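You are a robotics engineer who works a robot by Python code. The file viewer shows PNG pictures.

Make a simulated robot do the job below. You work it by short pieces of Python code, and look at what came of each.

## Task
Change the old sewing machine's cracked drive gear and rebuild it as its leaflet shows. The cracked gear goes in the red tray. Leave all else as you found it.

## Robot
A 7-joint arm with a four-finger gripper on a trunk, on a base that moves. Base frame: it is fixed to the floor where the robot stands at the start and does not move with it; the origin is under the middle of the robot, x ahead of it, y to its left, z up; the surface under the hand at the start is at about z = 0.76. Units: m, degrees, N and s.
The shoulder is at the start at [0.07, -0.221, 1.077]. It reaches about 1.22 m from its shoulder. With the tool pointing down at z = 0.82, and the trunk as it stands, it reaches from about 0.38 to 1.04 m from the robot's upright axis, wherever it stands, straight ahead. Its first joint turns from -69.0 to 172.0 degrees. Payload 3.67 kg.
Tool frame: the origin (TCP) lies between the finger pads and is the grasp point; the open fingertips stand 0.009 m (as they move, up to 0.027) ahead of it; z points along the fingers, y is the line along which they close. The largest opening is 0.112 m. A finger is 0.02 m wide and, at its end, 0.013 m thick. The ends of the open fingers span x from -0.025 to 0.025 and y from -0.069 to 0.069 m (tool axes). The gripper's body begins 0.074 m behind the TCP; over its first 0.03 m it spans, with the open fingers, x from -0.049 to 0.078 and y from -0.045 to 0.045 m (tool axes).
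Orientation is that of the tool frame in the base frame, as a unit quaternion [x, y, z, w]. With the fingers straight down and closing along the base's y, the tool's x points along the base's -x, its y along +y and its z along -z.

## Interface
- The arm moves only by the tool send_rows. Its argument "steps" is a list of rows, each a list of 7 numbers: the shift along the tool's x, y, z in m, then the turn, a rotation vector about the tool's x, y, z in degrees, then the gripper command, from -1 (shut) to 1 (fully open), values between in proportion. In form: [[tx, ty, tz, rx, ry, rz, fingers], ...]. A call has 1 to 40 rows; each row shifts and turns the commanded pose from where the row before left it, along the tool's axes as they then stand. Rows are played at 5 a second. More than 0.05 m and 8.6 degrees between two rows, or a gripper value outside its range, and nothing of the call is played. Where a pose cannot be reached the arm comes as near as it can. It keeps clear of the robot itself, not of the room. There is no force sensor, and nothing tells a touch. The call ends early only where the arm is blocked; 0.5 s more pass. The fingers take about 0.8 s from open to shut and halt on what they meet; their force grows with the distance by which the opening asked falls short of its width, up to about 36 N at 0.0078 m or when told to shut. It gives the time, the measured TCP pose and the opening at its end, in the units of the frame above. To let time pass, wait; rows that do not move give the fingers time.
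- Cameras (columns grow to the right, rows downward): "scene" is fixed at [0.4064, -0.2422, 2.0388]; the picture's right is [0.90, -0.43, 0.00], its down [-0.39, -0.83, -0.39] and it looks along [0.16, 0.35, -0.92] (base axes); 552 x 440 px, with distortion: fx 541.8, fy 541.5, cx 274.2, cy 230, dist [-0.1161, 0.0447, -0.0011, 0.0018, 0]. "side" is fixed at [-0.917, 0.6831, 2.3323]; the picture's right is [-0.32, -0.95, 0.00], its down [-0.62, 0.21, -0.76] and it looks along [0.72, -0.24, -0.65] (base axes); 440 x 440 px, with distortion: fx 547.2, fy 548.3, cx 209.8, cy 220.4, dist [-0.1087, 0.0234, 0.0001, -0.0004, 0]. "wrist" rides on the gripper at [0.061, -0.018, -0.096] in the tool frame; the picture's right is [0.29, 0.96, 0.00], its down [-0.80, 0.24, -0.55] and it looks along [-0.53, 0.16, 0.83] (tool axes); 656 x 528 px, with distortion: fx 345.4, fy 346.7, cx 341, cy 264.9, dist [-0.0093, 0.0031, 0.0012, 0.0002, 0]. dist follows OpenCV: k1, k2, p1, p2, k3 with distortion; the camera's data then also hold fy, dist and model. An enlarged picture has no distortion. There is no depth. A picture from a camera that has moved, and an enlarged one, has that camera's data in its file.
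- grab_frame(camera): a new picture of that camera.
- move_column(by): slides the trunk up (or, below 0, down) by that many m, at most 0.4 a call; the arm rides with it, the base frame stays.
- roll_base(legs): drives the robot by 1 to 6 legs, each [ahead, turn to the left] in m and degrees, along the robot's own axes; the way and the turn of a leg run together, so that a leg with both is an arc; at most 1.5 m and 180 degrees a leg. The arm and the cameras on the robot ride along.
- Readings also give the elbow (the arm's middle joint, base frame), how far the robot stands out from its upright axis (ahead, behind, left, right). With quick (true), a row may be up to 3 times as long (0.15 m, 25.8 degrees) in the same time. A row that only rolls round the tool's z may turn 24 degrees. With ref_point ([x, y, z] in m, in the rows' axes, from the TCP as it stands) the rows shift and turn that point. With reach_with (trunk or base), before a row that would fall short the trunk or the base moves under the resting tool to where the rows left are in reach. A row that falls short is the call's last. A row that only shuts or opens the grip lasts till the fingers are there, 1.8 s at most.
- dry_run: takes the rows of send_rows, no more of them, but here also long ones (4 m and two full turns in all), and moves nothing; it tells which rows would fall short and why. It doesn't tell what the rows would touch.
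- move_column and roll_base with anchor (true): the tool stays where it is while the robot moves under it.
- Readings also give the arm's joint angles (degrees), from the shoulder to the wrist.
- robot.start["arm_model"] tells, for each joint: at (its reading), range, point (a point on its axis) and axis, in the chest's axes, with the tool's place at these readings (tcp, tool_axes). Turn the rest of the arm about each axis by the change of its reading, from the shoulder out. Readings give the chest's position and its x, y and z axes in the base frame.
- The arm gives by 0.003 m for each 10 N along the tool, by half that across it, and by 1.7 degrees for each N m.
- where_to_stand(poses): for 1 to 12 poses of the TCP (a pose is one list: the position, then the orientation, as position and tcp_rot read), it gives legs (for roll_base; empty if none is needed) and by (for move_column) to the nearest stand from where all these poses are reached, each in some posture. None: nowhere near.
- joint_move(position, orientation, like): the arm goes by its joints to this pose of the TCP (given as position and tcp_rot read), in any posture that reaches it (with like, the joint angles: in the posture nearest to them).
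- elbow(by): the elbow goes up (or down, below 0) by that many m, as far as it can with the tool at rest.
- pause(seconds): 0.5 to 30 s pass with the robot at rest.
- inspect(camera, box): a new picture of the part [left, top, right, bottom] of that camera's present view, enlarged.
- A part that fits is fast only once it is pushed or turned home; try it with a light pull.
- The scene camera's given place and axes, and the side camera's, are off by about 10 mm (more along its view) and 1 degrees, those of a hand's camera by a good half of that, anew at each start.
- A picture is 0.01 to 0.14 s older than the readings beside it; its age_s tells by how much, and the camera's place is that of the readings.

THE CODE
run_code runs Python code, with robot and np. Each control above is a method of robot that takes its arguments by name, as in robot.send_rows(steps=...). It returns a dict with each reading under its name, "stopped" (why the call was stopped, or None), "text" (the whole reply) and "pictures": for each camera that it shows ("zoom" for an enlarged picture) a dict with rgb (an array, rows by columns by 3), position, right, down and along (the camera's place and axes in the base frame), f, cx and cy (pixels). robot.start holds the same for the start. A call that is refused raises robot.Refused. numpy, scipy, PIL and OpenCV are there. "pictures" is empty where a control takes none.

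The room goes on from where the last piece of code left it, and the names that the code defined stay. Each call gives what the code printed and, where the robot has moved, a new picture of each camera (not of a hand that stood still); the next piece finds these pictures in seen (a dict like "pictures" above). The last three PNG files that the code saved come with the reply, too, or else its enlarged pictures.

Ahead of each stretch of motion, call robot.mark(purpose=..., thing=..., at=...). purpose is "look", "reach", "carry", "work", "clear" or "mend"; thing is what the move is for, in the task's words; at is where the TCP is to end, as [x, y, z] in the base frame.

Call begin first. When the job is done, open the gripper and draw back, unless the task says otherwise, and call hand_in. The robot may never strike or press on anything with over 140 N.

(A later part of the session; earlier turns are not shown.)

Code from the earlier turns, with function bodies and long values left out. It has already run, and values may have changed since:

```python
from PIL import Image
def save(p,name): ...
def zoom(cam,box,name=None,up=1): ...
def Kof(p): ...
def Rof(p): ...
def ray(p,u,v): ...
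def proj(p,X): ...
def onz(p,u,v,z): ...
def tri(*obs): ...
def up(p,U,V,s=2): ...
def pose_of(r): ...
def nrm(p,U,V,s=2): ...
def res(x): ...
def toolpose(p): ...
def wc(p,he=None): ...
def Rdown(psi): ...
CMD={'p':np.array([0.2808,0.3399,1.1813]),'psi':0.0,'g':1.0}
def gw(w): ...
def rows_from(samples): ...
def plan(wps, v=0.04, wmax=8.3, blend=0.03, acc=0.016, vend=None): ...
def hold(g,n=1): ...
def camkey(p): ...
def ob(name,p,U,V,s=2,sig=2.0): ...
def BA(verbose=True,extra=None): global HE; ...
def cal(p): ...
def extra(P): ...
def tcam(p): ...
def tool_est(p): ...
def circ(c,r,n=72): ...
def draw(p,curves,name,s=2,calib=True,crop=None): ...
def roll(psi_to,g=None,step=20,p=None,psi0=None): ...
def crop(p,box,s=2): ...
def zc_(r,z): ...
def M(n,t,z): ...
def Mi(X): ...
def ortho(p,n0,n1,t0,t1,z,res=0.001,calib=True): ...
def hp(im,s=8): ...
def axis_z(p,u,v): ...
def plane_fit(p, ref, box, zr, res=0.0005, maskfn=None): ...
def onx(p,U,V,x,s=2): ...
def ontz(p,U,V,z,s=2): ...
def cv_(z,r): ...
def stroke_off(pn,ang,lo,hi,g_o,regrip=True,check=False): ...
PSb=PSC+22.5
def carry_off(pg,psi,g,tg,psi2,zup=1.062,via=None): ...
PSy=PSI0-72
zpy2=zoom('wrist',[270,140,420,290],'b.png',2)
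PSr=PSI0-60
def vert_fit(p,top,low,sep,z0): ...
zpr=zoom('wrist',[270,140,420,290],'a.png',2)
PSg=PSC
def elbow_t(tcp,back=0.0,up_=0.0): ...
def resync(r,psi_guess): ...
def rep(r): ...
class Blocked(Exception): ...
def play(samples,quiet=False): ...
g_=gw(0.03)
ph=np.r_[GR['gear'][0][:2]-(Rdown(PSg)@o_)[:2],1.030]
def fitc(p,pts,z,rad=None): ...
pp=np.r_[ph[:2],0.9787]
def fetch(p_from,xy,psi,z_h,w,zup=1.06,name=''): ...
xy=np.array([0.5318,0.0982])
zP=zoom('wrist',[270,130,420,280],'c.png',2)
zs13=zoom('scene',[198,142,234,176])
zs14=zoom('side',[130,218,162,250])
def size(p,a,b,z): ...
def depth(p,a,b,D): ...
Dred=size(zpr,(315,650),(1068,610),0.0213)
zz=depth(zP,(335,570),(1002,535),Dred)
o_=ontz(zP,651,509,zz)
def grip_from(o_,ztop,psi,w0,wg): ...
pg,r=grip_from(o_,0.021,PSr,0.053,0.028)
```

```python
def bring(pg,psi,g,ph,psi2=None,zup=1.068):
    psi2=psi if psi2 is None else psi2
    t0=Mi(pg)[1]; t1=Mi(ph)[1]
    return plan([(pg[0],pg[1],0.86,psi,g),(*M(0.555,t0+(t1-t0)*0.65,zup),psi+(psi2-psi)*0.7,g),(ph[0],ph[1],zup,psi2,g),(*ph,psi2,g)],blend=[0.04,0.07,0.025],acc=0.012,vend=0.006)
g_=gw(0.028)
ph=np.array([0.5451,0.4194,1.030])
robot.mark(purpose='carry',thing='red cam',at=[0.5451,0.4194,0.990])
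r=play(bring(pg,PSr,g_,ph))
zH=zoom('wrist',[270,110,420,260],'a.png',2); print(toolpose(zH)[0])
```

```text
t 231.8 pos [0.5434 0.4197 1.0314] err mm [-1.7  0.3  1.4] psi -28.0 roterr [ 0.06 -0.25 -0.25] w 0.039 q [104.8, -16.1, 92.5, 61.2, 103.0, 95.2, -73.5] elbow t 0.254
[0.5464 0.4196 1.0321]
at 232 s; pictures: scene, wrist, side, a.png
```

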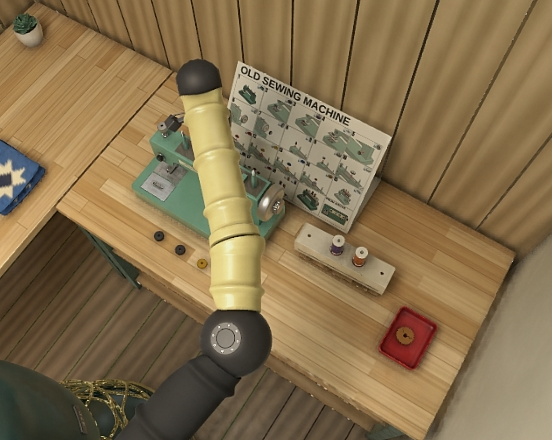

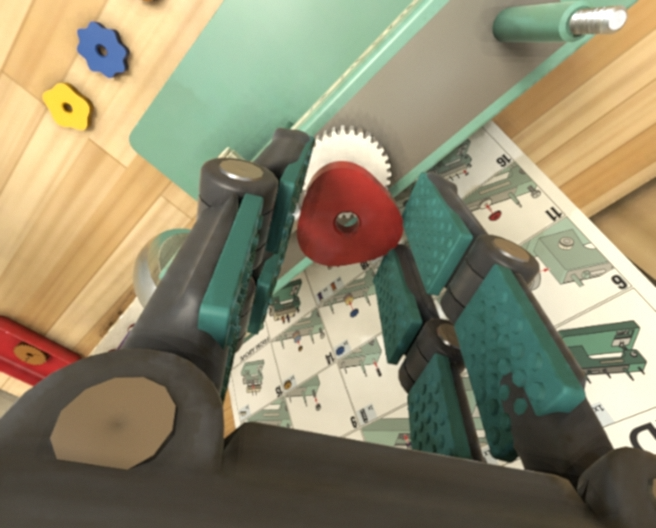

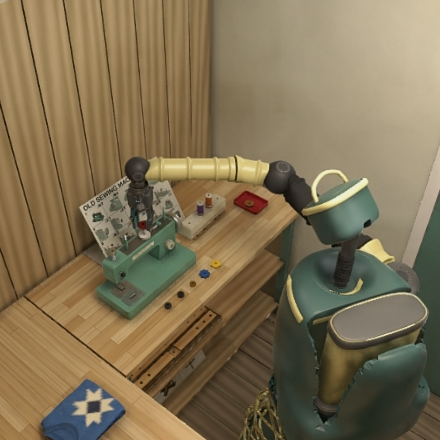

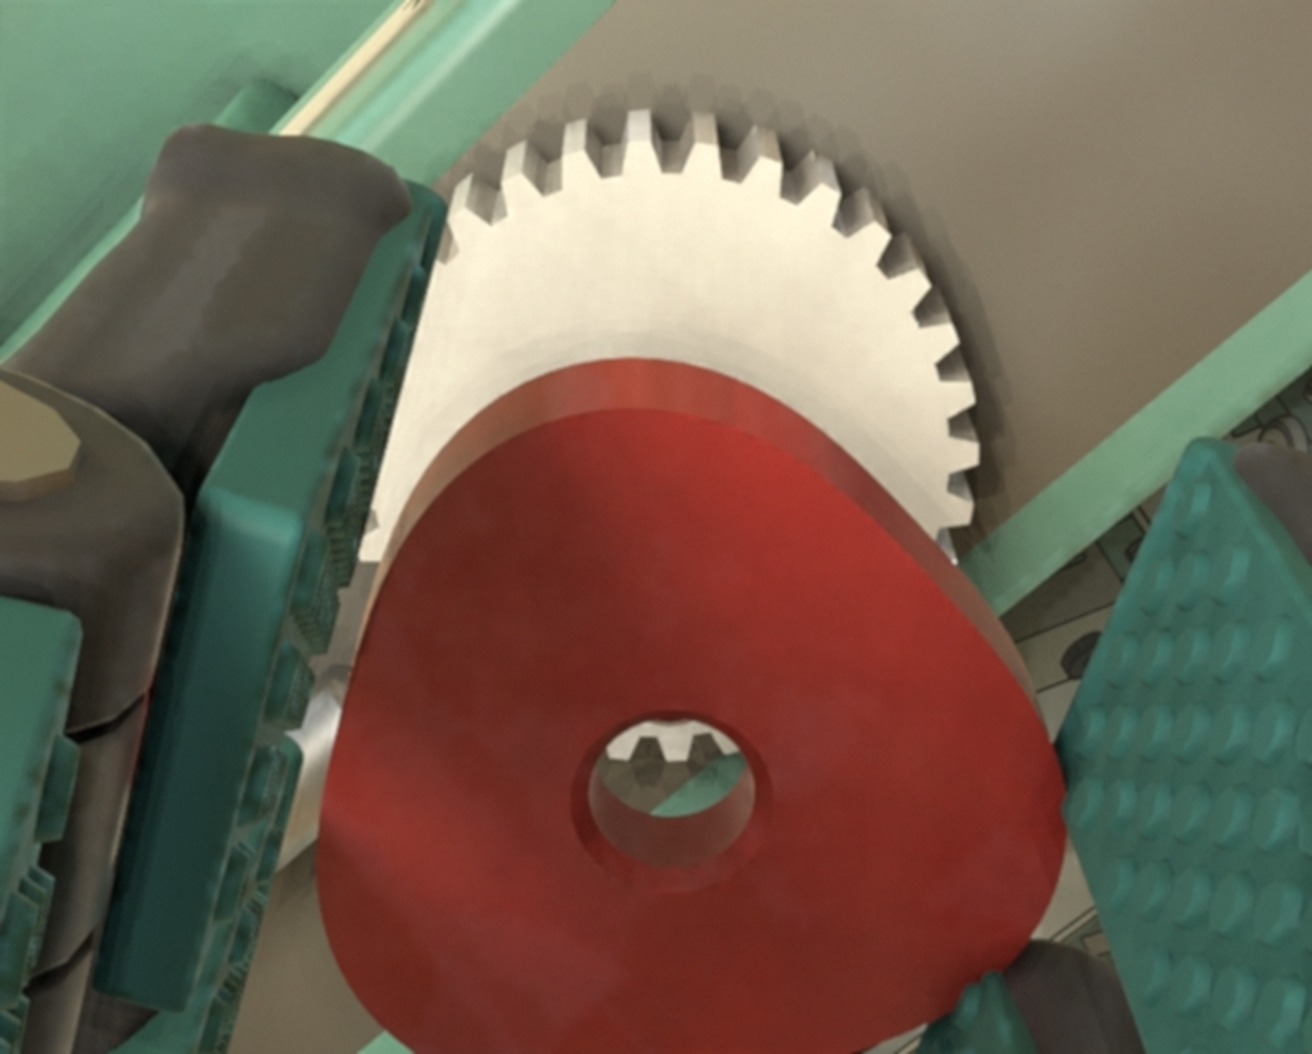

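```python
pts=[(457,208),(513,175),(575,152),(638,141),(704,144),(769,162),(829,190),(882,230),(925,280),(957,337),(974,395),(978,457),(972,516),(675,760),(617,759)]
c_,res_=fitc(zH,pts,0.070); print(c_,res_)
o_=ontz(zH,671,801,0.0218); print(o_)
d=Rdown(PSr)@np.r_[c_[:2]-o_[:2],0]; print(d)
def slide_on(ph,zseat,psi,g):
    r=play(plan([(ph[0],ph[1],1.026,psi,g),(ph[0],ph[1],zseat,psi,g)],v=0.007,acc=0.004,blend=0.002))
    return r
if np.linalg.norm(d)<0.002:
    ph=ph+d; zseat=0.9703+0.0218-0.0015-0.0015
    r=slide_on(ph,zseat,PSr,g_)
    zI=zoom('wrist',[270,140,420,290],'a.png',2); print(toolpose(zI)[0])
    zI3=zoom('side',[130,215,170,255],'c.png',2)
```

```text
[ 0.0001 -0.0007  0.0218] [ 0.16  0.03 -0.01  0.02 -0.02 -0.15 -0.11 -0.07 -0.03  0.07  0.09  0.03  0.12 -0.1  -0.02]
[ 0.     -0.0002  0.0218]
[-0.0003 -0.0004  0.    ]
t 233.6 pos [0.5457 0.4191 0.9913] err mm [0.9 0.1 2.2] psi -28.0 roterr [ 0.06 -0.25 -0.25] w 0.039 q [102.5, -15.7, 90.7, 63.0, 101.7, 92.9, -72.6] elbow t 0.261
[0.5455 0.4191 0.9908]
at 234 s; pictures: scene, wrist, side, a.png, c.png
```

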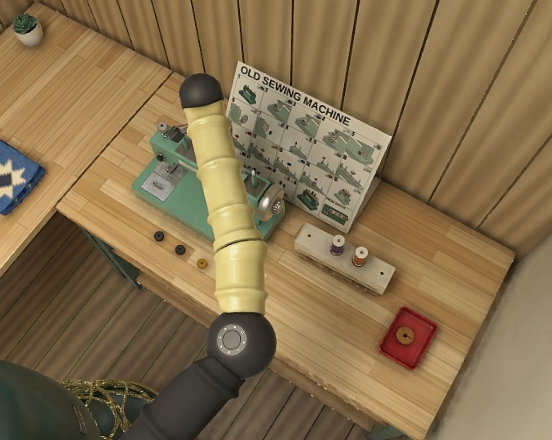

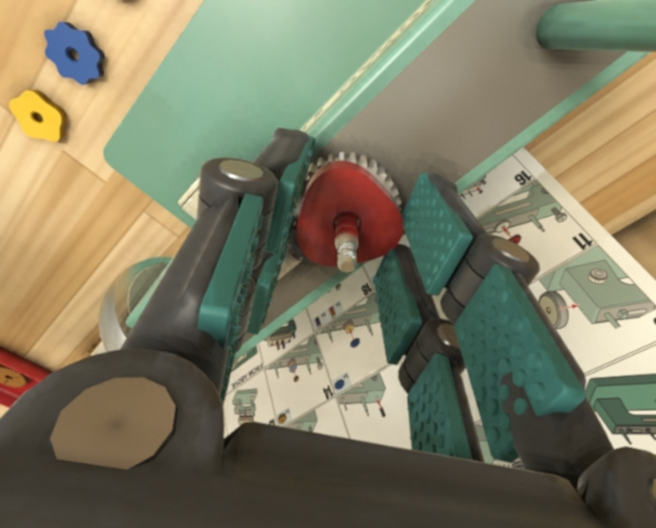

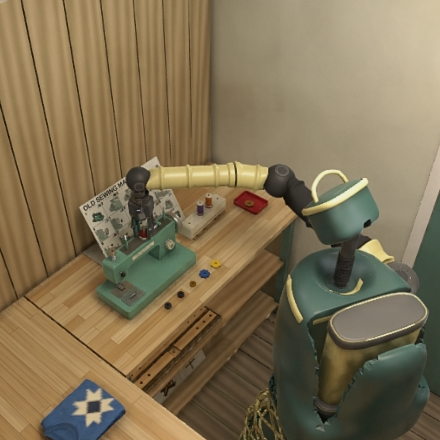

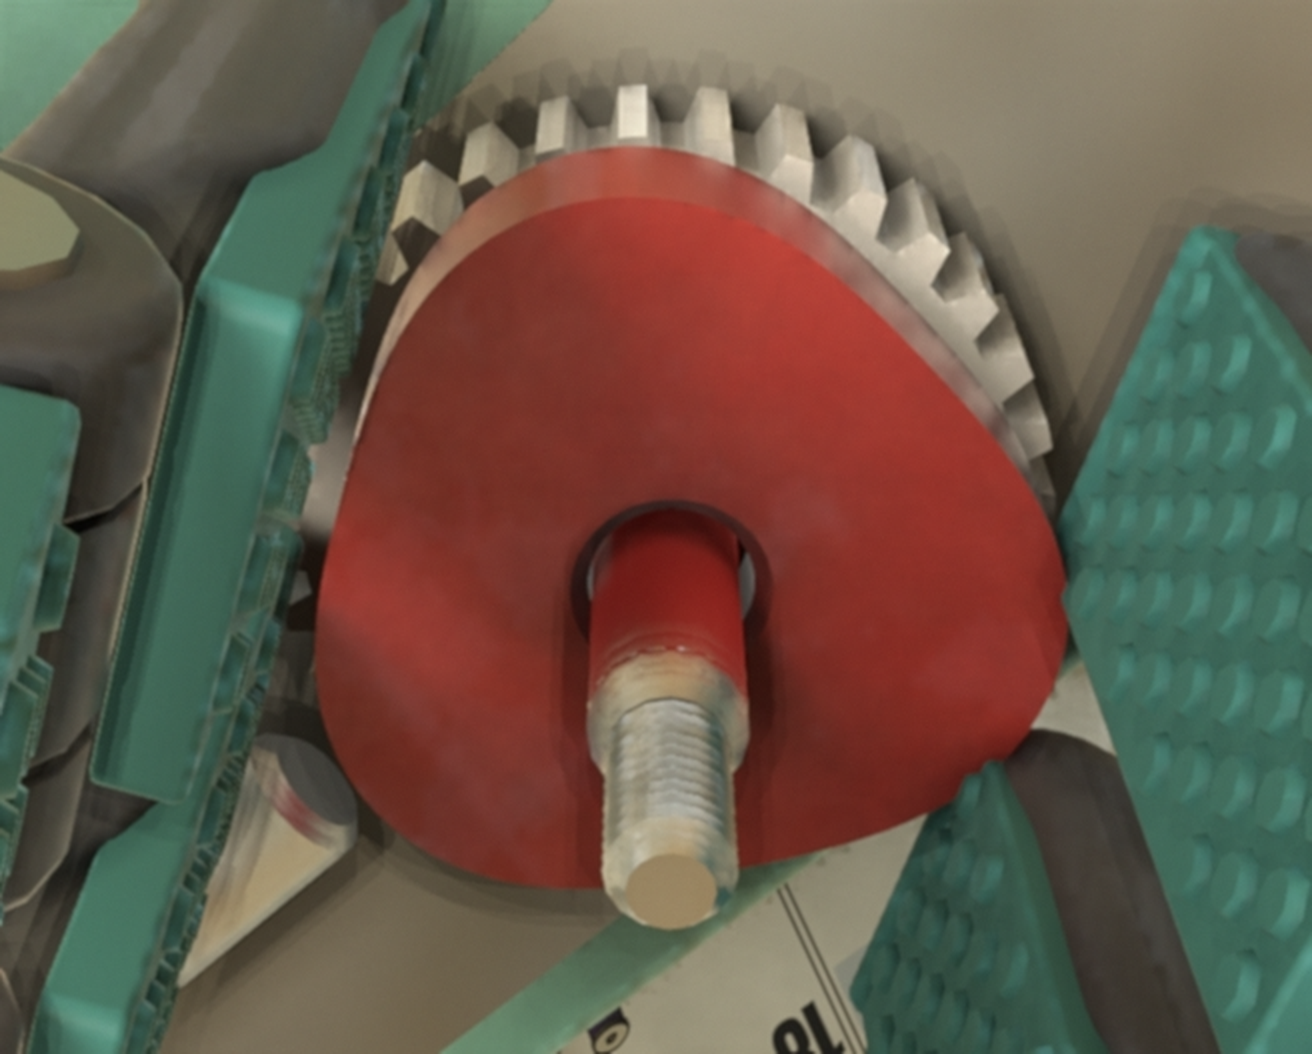

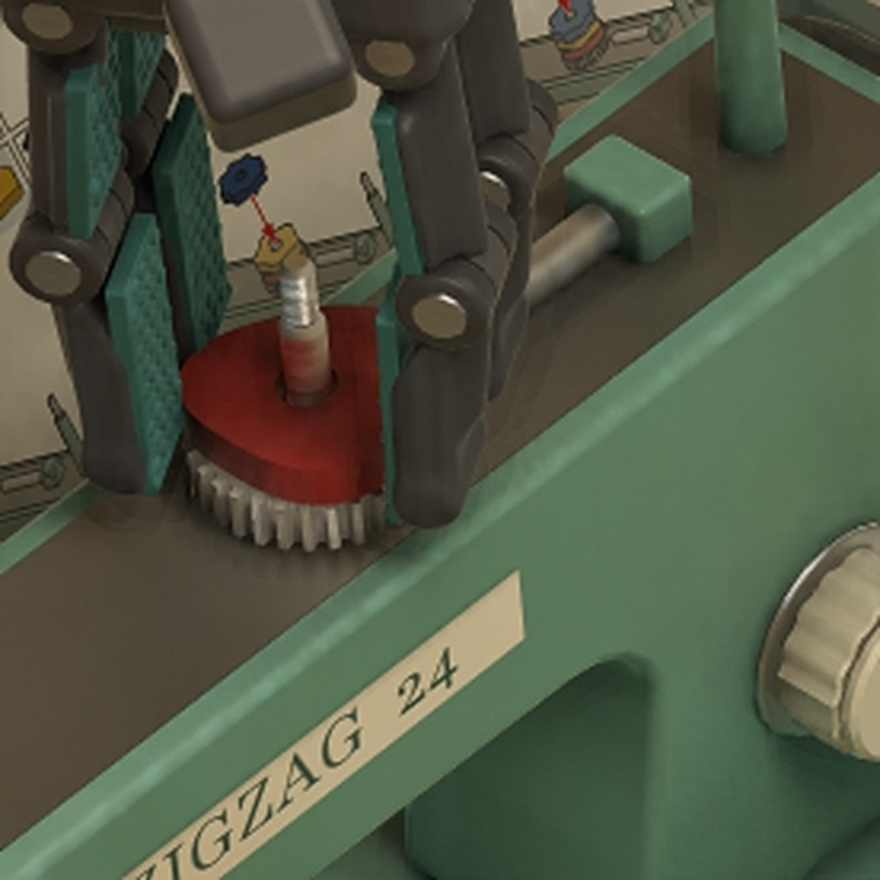

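```python
pp=CMD['p']+[0,0,0.0008]
robot.mark(purpose='clear',thing='red cam',at=[float(pp[0]),float(pp[1]),1.06])
r=play([np.r_[pp,PSr,gw(0.053)]],quiet=True)
xy=np.array([0.4945,0.1560])
robot.mark(purpose='reach',thing='yellow cam',at=[0.4945,0.156,0.789])
r=play(fetch(pp,xy,PSy,0.808,0.054))
zP=zoom('wrist',[270,130,420,280],'c.png',2); print(toolpose(zP)[0])
def stackpic(name='b.png'):
    a=zoom('scene',[198,142,234,176]); b=zoom('side',[130,218,162,250])
    Image.fromarray(np.hstack([crop(a,[0,0,552,440],1),crop(b,[0,0,440,440],1)])).resize((1984,880),Image.LANCZOS).save(name); return a,b
_=stackpic()
```

```text
t 237.9 pos [0.4939 0.1549 0.8072] err mm [-0.6 -1.1 -0.8] psi -40.0 roterr [ 0.14 -0.29 -0.  ] w 0.0531 q [92.3, 15.0, 82.6, 104.4, 90.3, 82.8, -50.7] elbow t 0.51
[0.4945 0.1555 0.8081]
at 238 s; pictures: scene, wrist, side, c.png, b.png
```

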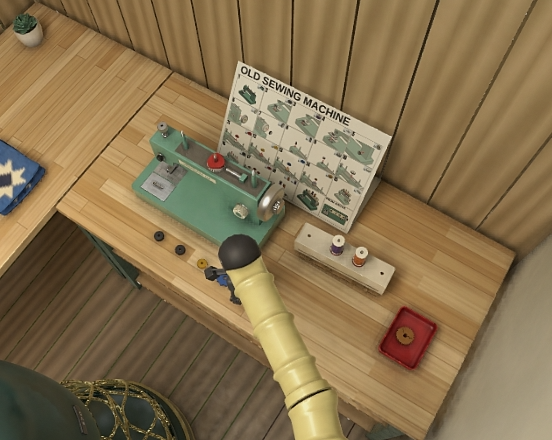

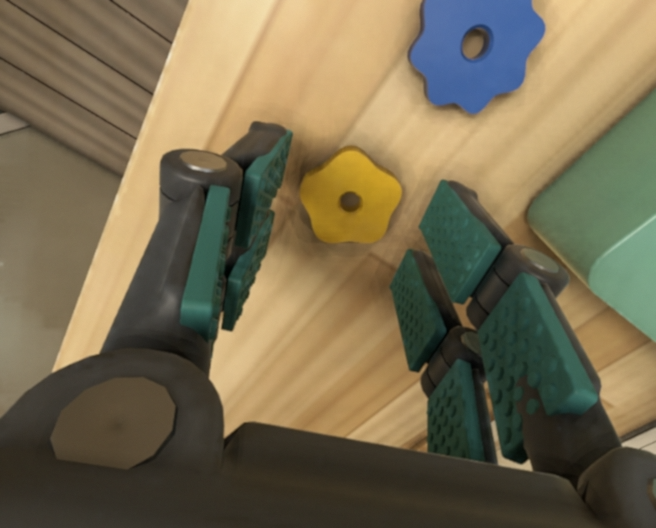

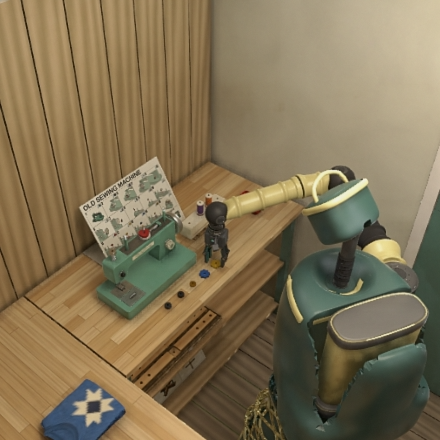

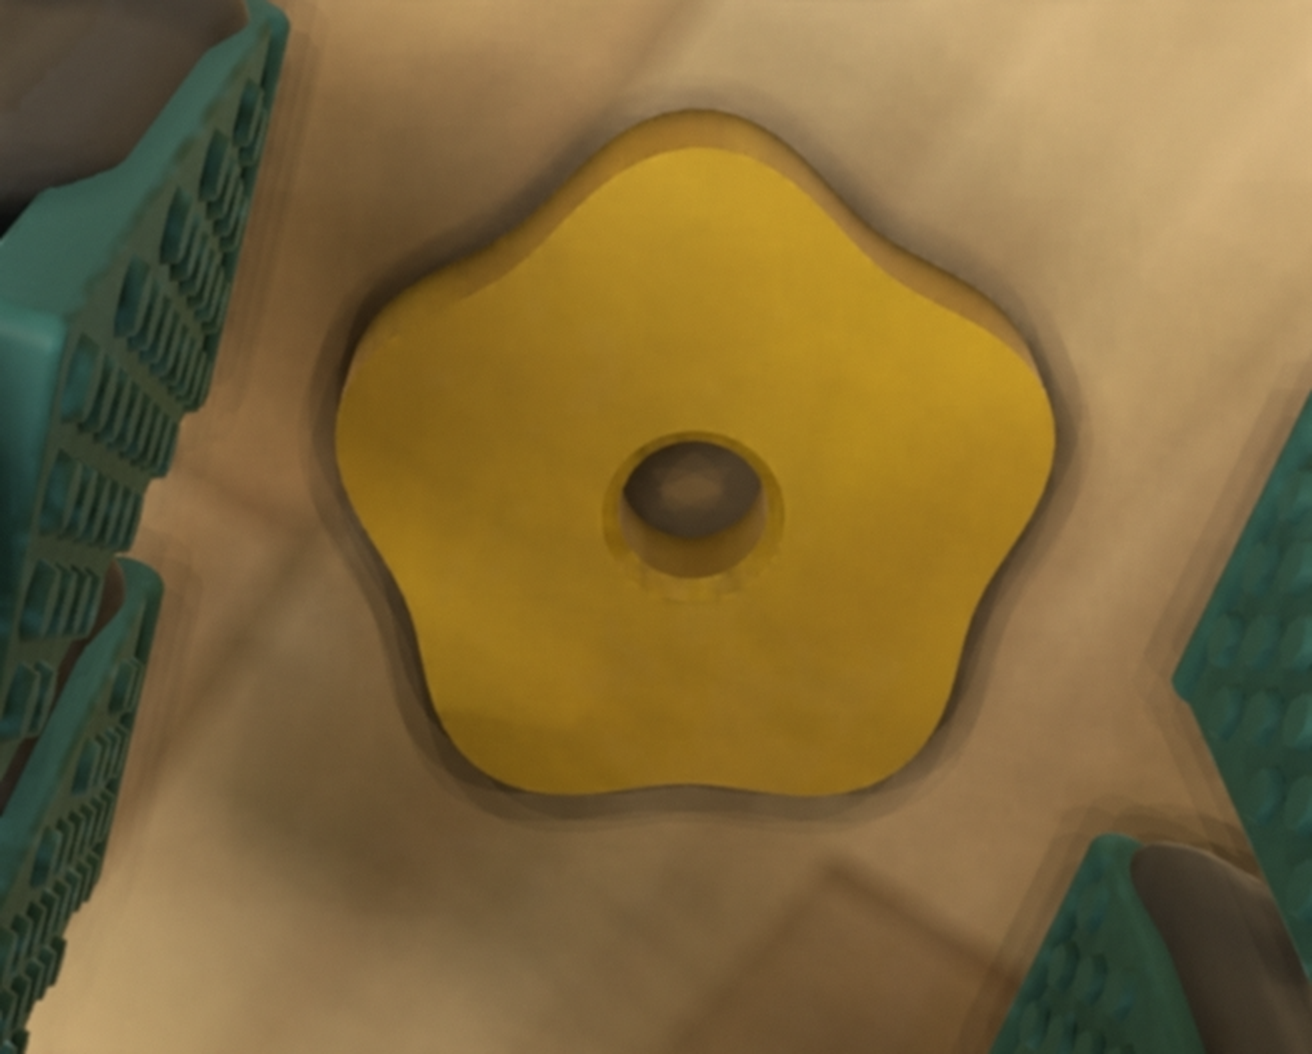

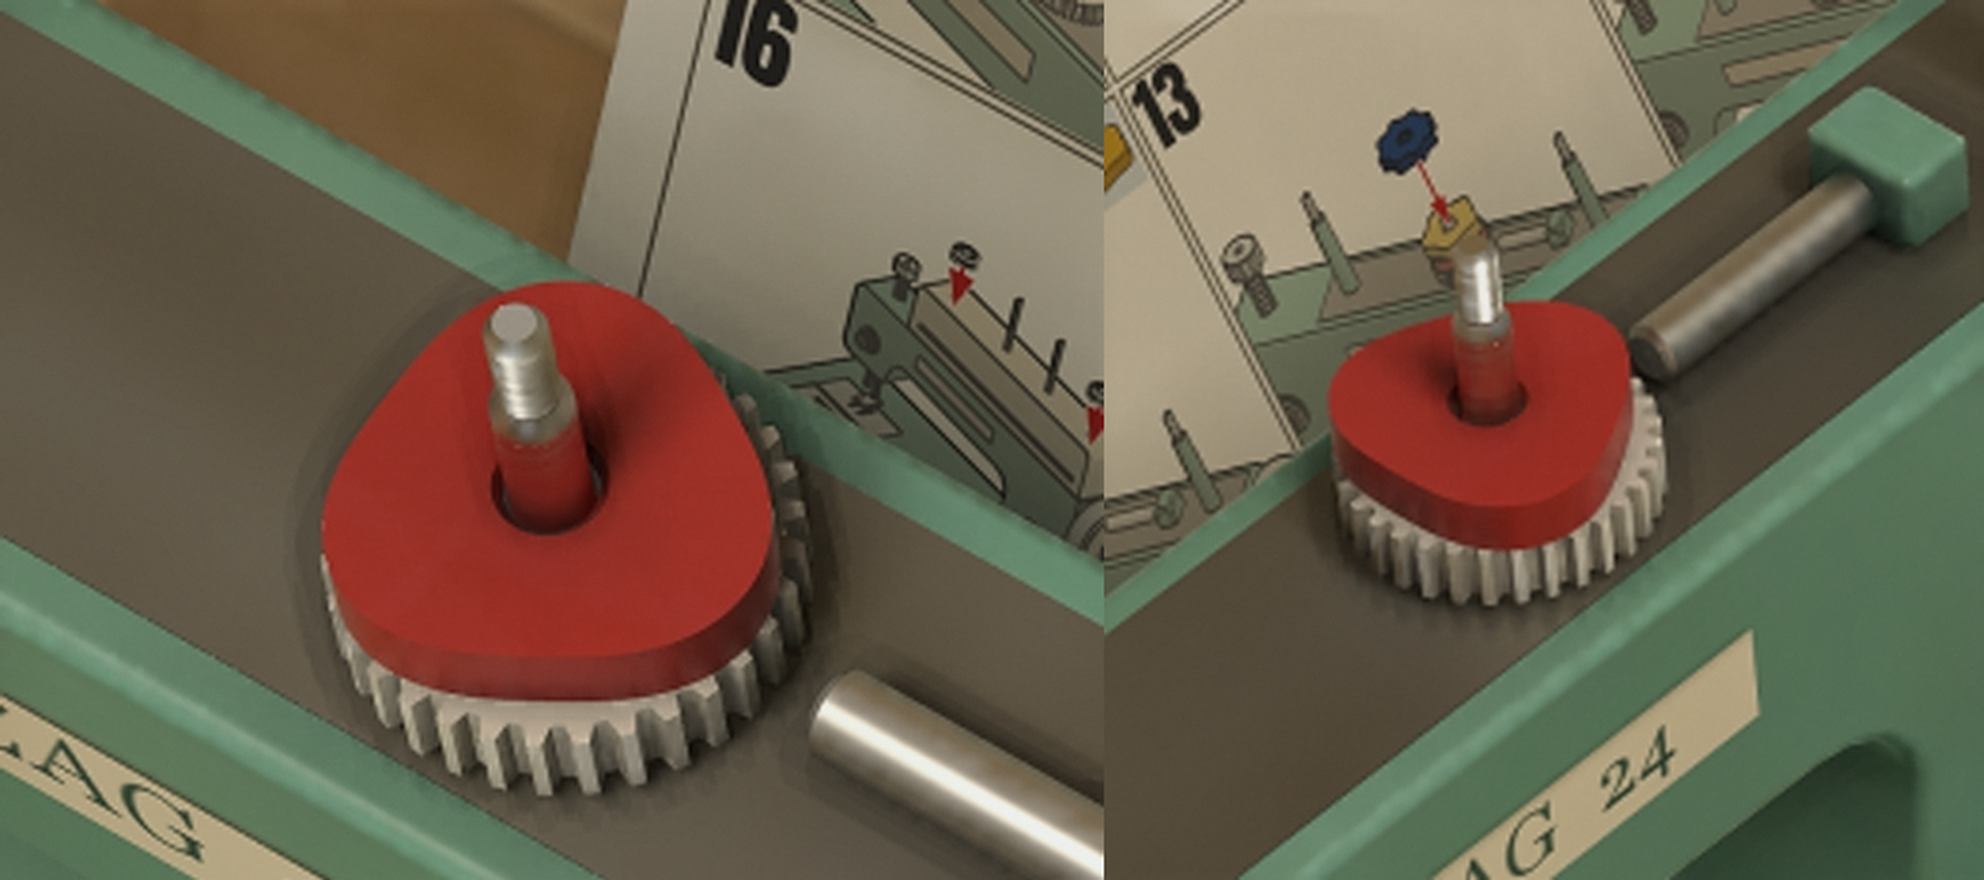

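```python
zz0=axis_z(zpy2,338.5,288.2)[2]; Dy=size(zpy2,(272,492),(1085,492),zz0); zz=depth(zP,(335,440),(1056,440),Dy); o_=ontz(zP,693,516,zz); print(zz0,Dy,o_)
o_=ontz(zP,693,516,(zz+0.0392)/2)
pg,r=grip_from(o_,0.021,PSy,0.053,0.028)
zP1=zoom('wrist',[270,140,420,290],'b.png',2)
assert 0.037<r['gripper_width']<0.041
ph=np.array([0.5449,0.4191,1.030])
robot.mark(purpose='carry',thing='yellow cam',at=[0.5449,0.4191,0.998])
r=play(bring(pg,PSy,g_,ph))
zH=zoom('wrist',[270,110,420,260],'a.png',2); print(toolpose(zH)[0])
```

```text
0.02343861192711262 0.04196417354366009 [-0.0004  0.0015  0.042 ]
grip at [0.4951 0.1571 0.7884]
t 239.2 pos [0.4954 0.1577 0.7882] err mm [ 0.3  0.6 -0.2] psi -40.0 roterr [ 0.11 -0.04  0.11] w 0.0387 q [91.4, 14.6, 81.5, 103.8, 89.3, 81.8, -50.9] elbow t 0.511
t 243.1 pos [0.5448 0.4185 1.0302] err mm [-0.1 -0.6  0.2] psi -40.0 roterr [ 0.11 -0.04  0.11] w 0.0387 q [105.1, -16.1, 92.0, 61.0, 103.8, 94.9, -62.0] elbow t 0.251
[0.5454 0.4189 1.032 ]
at 243 s; pictures: scene, wrist, side, b.png, a.png
```

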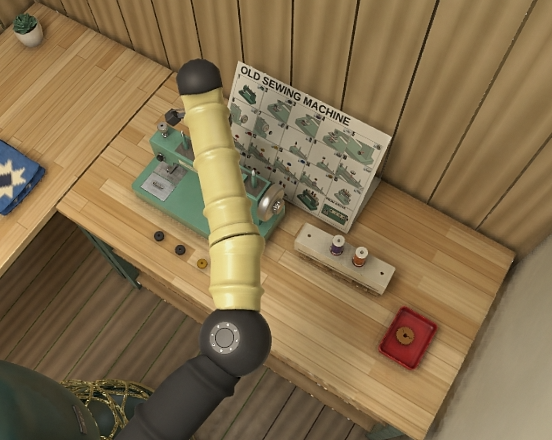

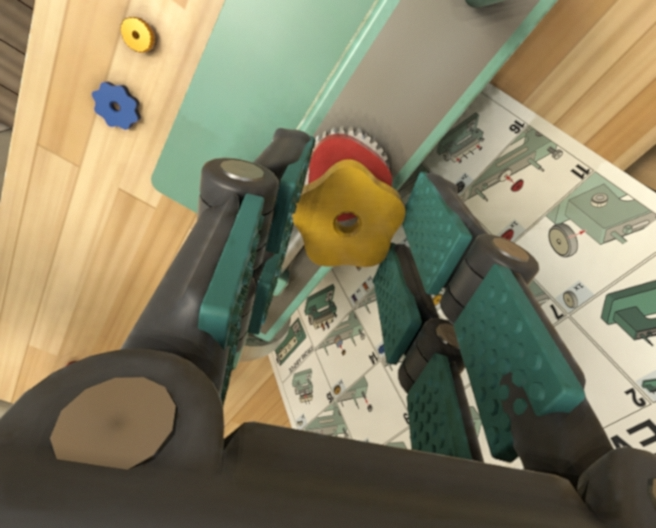

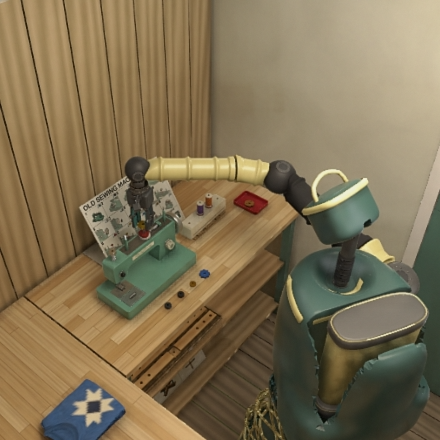

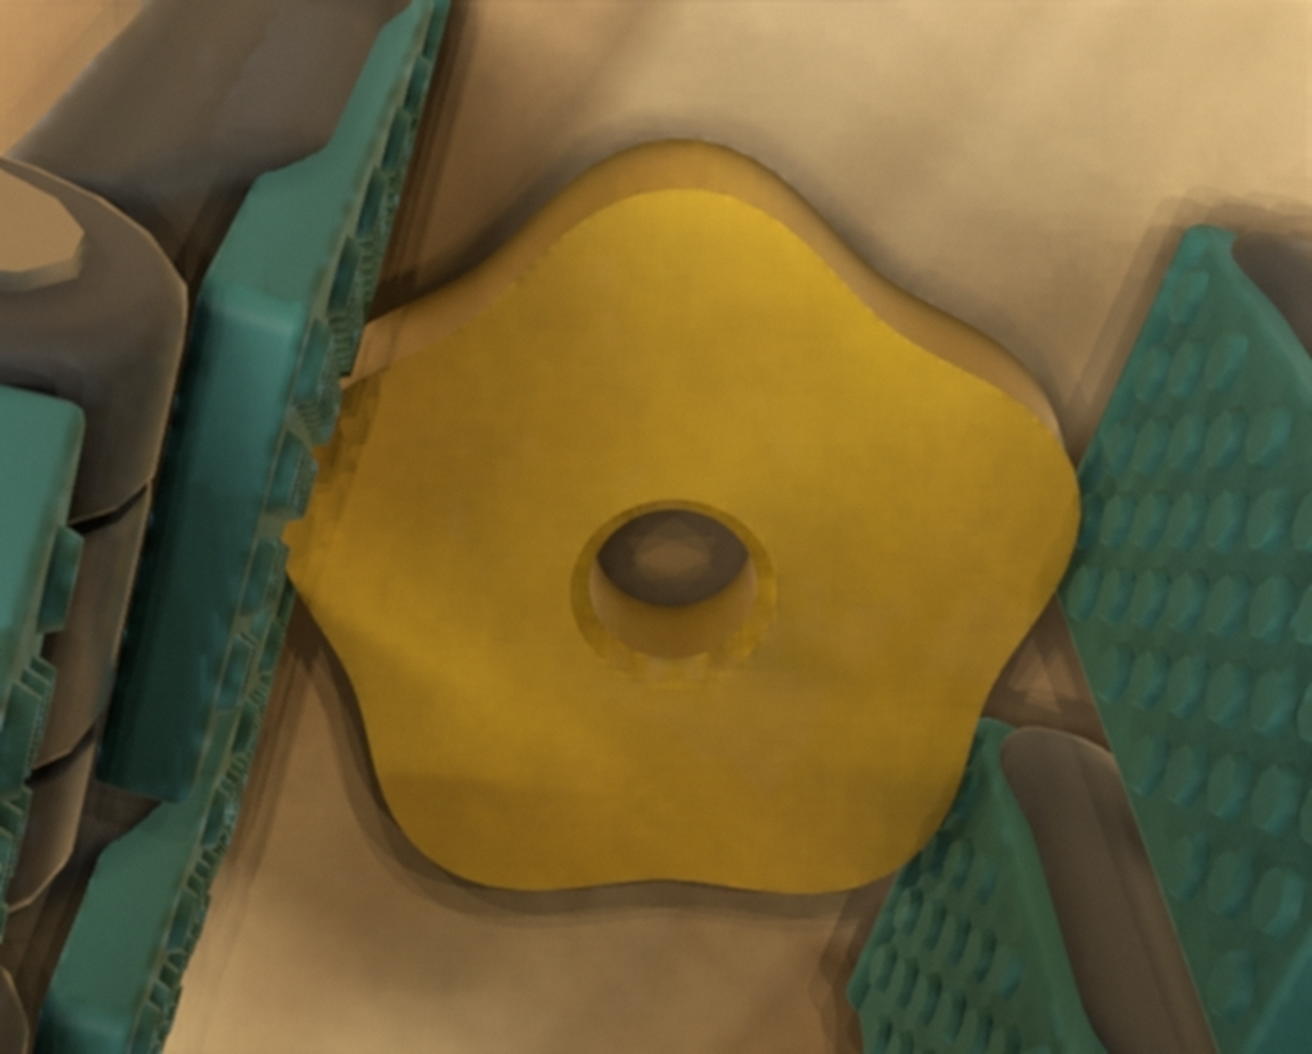

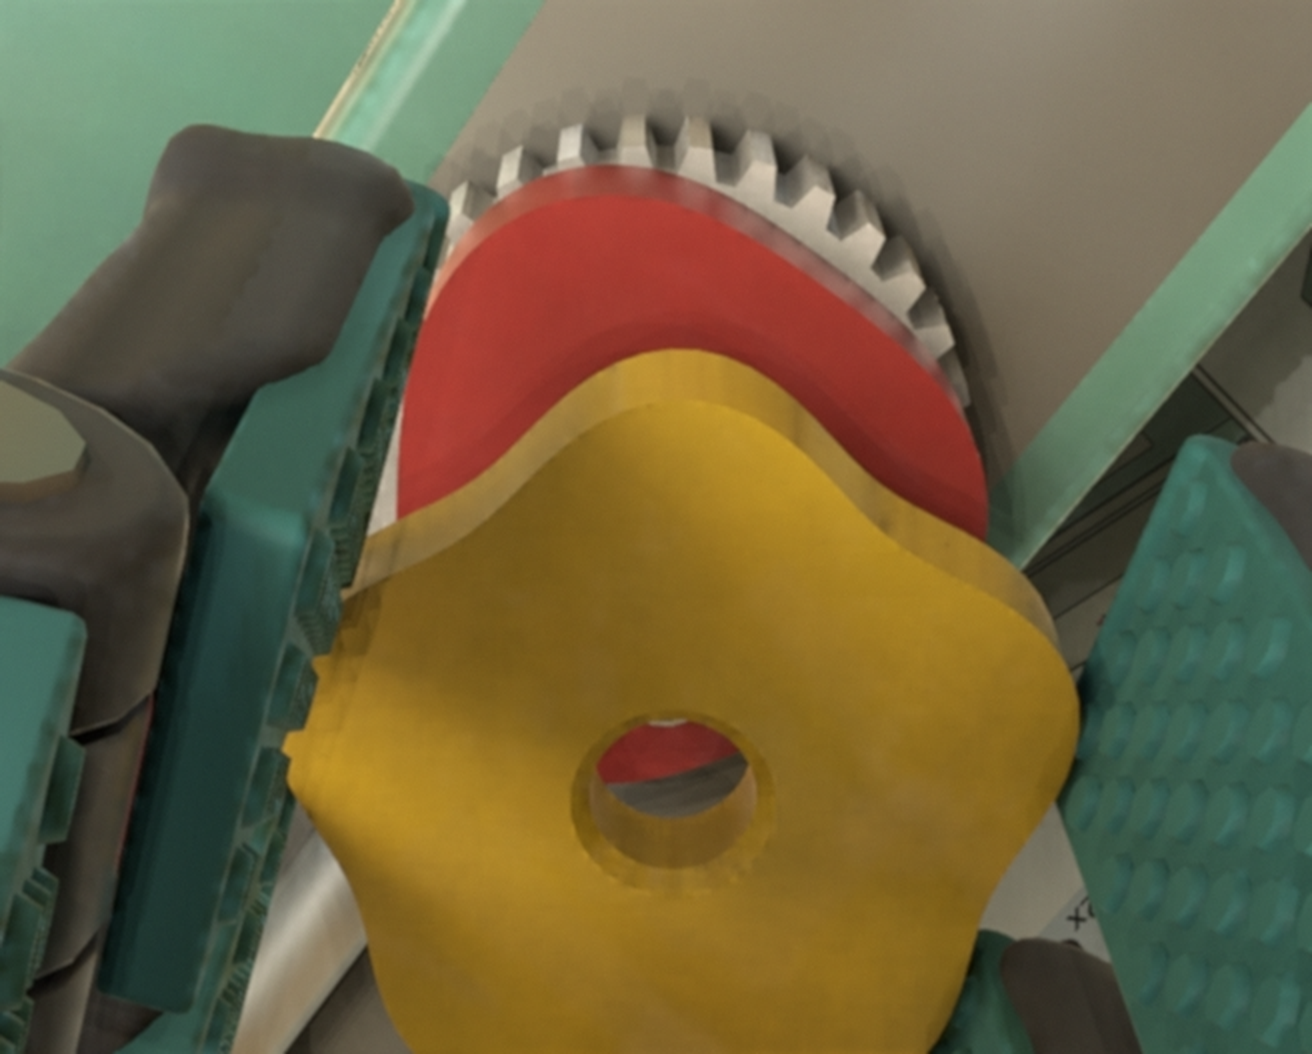

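```python
pts=[(454,214),(509,180),(570,157),(634,147),(700,149),(764,165),(824,194),(877,233),(920,283),(951,340)]
c_,res_=fitc(zH,pts,0.0697,0.0218); print(c_,res_)
o_=ontz(zH,674,802,0.0217); print(o_)
d=Rdown(PSy)@np.r_[c_[:2]-o_[:2],0]; print(d)
if np.linalg.norm(d)<0.002:
    ph=ph+d; zseat=0.9785+0.0217-0.003
    r=slide_on(ph,zseat,PSy,g_)
    zI=zoom('wrist',[270,140,420,290],'a.png',2); print(toolpose(zI)[0])
    zI3=zoom('side',[130,215,170,255],'c.png',2)
```

```text
[-0.0002 -0.0009] [ 0.06  0.02  0.01 -0.03 -0.01 -0.03 -0.06  0.02  0.03  0.05]
[ 0.0001 -0.      0.0217]
[-0.0004 -0.0008  0.    ]
t 244.6 pos [0.5437 0.419  0.9989] err mm [-0.8  0.7  1.7] psi -40.0 roterr [-0.04 -0.11  0.11] w 0.0387 q [103.3, -15.7, 90.5, 62.7, 102.6, 93.0, -61.2] elbow t 0.259
[0.5449 0.419  0.9983]
at 245 s; pictures: scene, wrist, side, a.png, c.png
```

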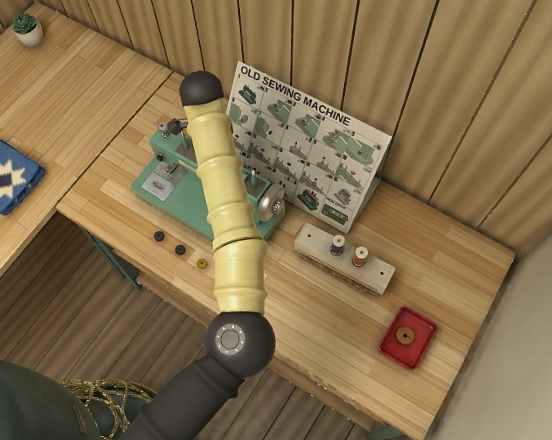

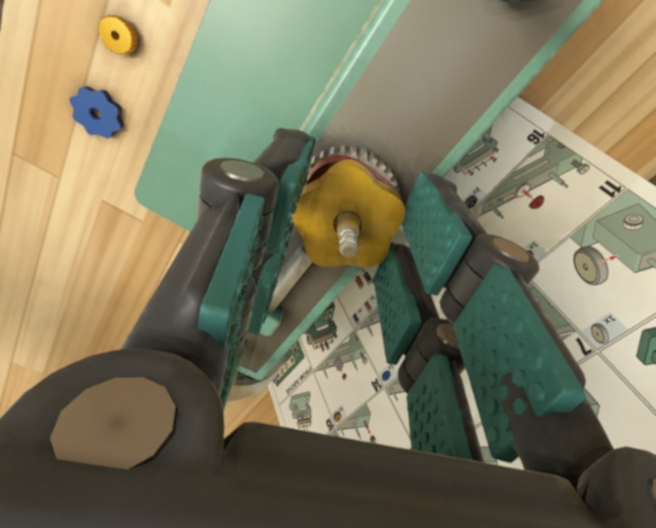

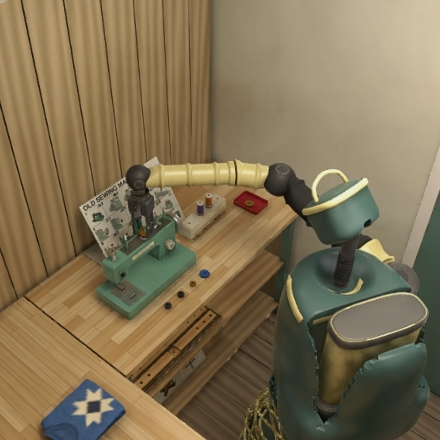

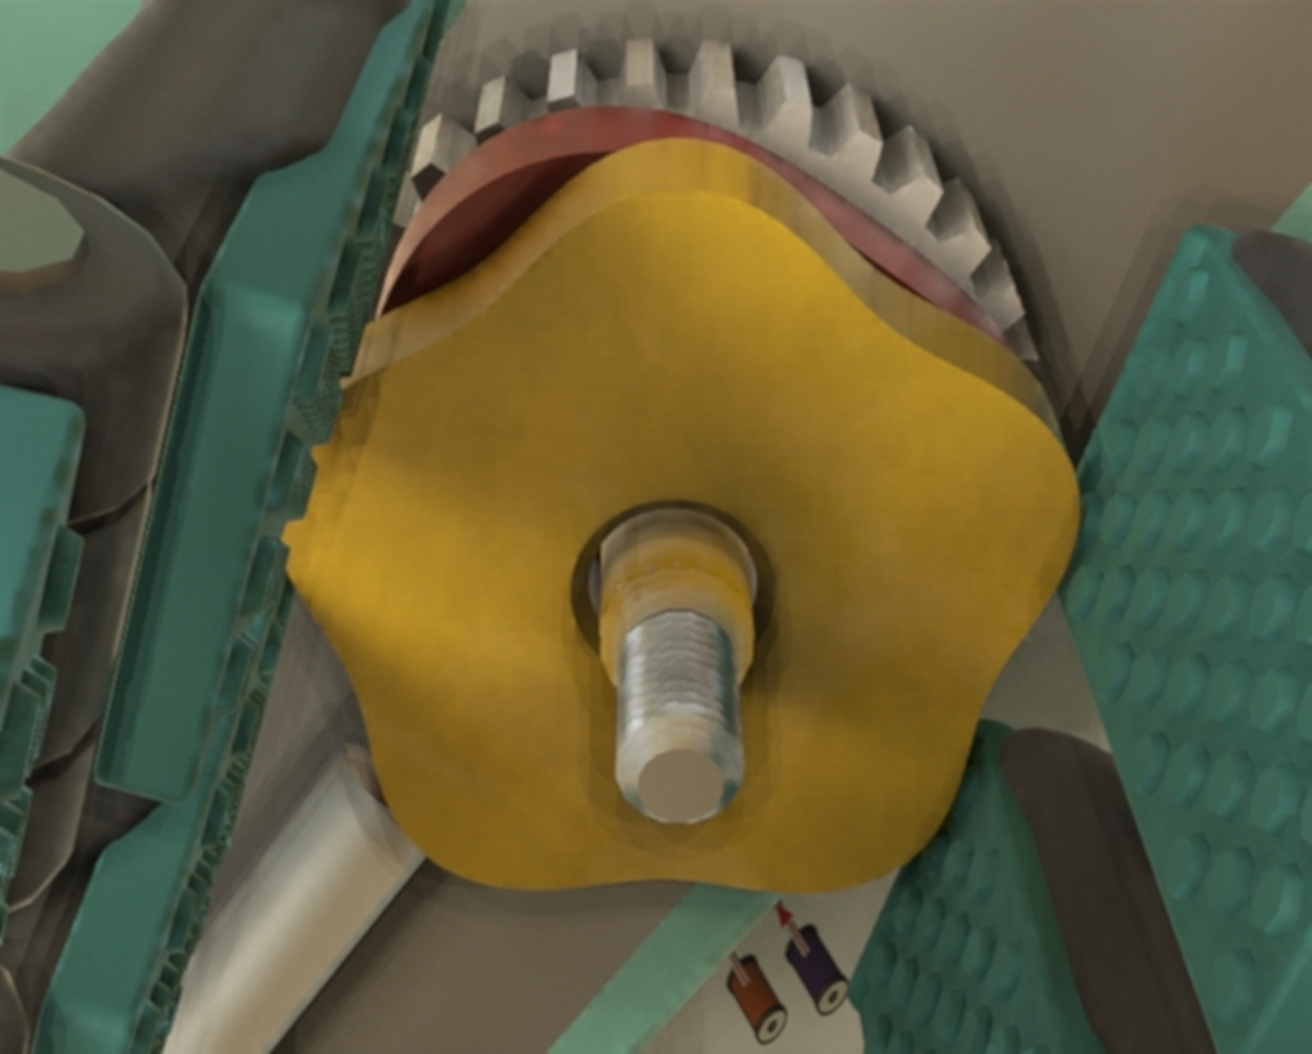

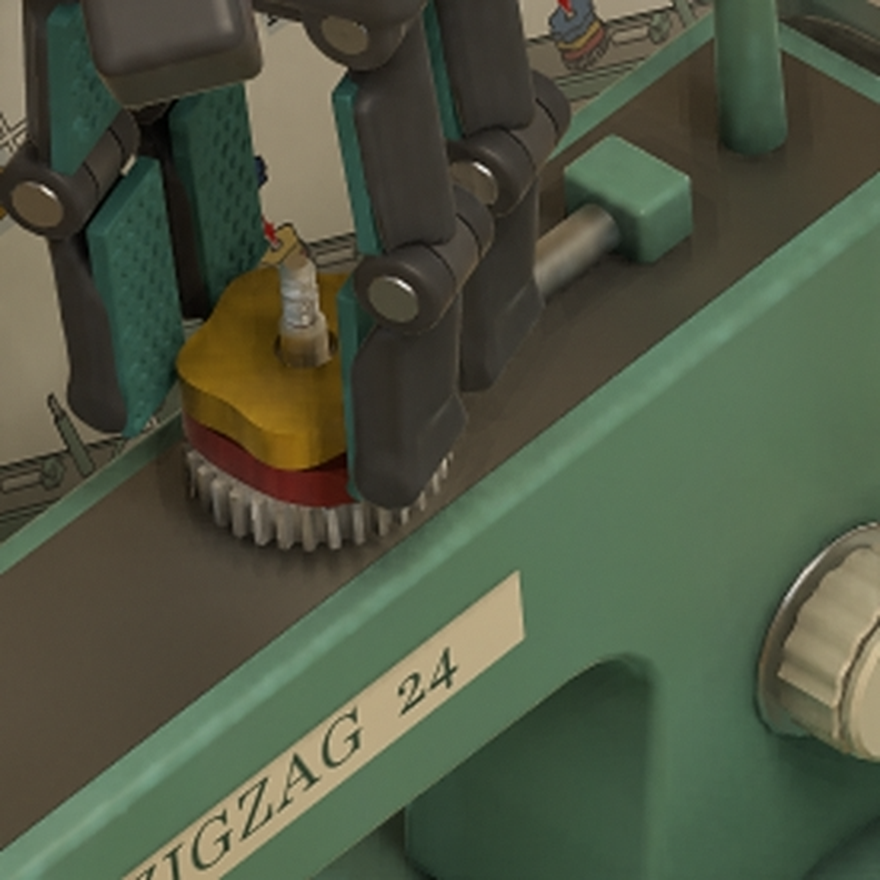

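```python
pp=CMD['p']-[0,0,0.0022]
r=play([np.r_[pp,PSy,g_]])
zI=zoom('wrist',[270,140,420,290],'a.png',2)
robot.mark(purpose='clear',thing='yellow cam',at=[float(pp[0]),float(pp[1]),1.06])
r=play([np.r_[pp,PSy,gw(0.053)]],quiet=True)
xy=np.array([0.4594,0.2162])
robot.mark(purpose='reach',thing='blue cam',at=[0.4594,0.2162,0.789])
r=play(fetch(pp,xy,PSb,0.808,0.054))
zP=zoom('wrist',[270,130,420,280],'c.png',2); print(toolpose(zP)[0])
_=stackpic()
```

```text
t 245.1 pos [0.5447 0.4186 0.9981] err mm [0.2 0.3 3.1] psi -40.0 roterr [ 0.11 -0.04  0.11] w 0.0387 q [102.8, -15.6, 91.2, 62.9, 101.8, 93.3, -61.0] elbow t 0.26
t 249.3 pos [0.4611 0.2158 0.8068] err mm [ 1.7 -0.4 -1.2] psi -35.5 roterr [ 0.15 -0.29 -0.15] w 0.0539 q [93.4, 8.5, 82.6, 103.1, 91.4, 82.4, -49.9] elbow t 0.465
[0.4601 0.216  0.8066]
at 249 s; pictures: scene, wrist, side, a.png, c.png, b.png
```

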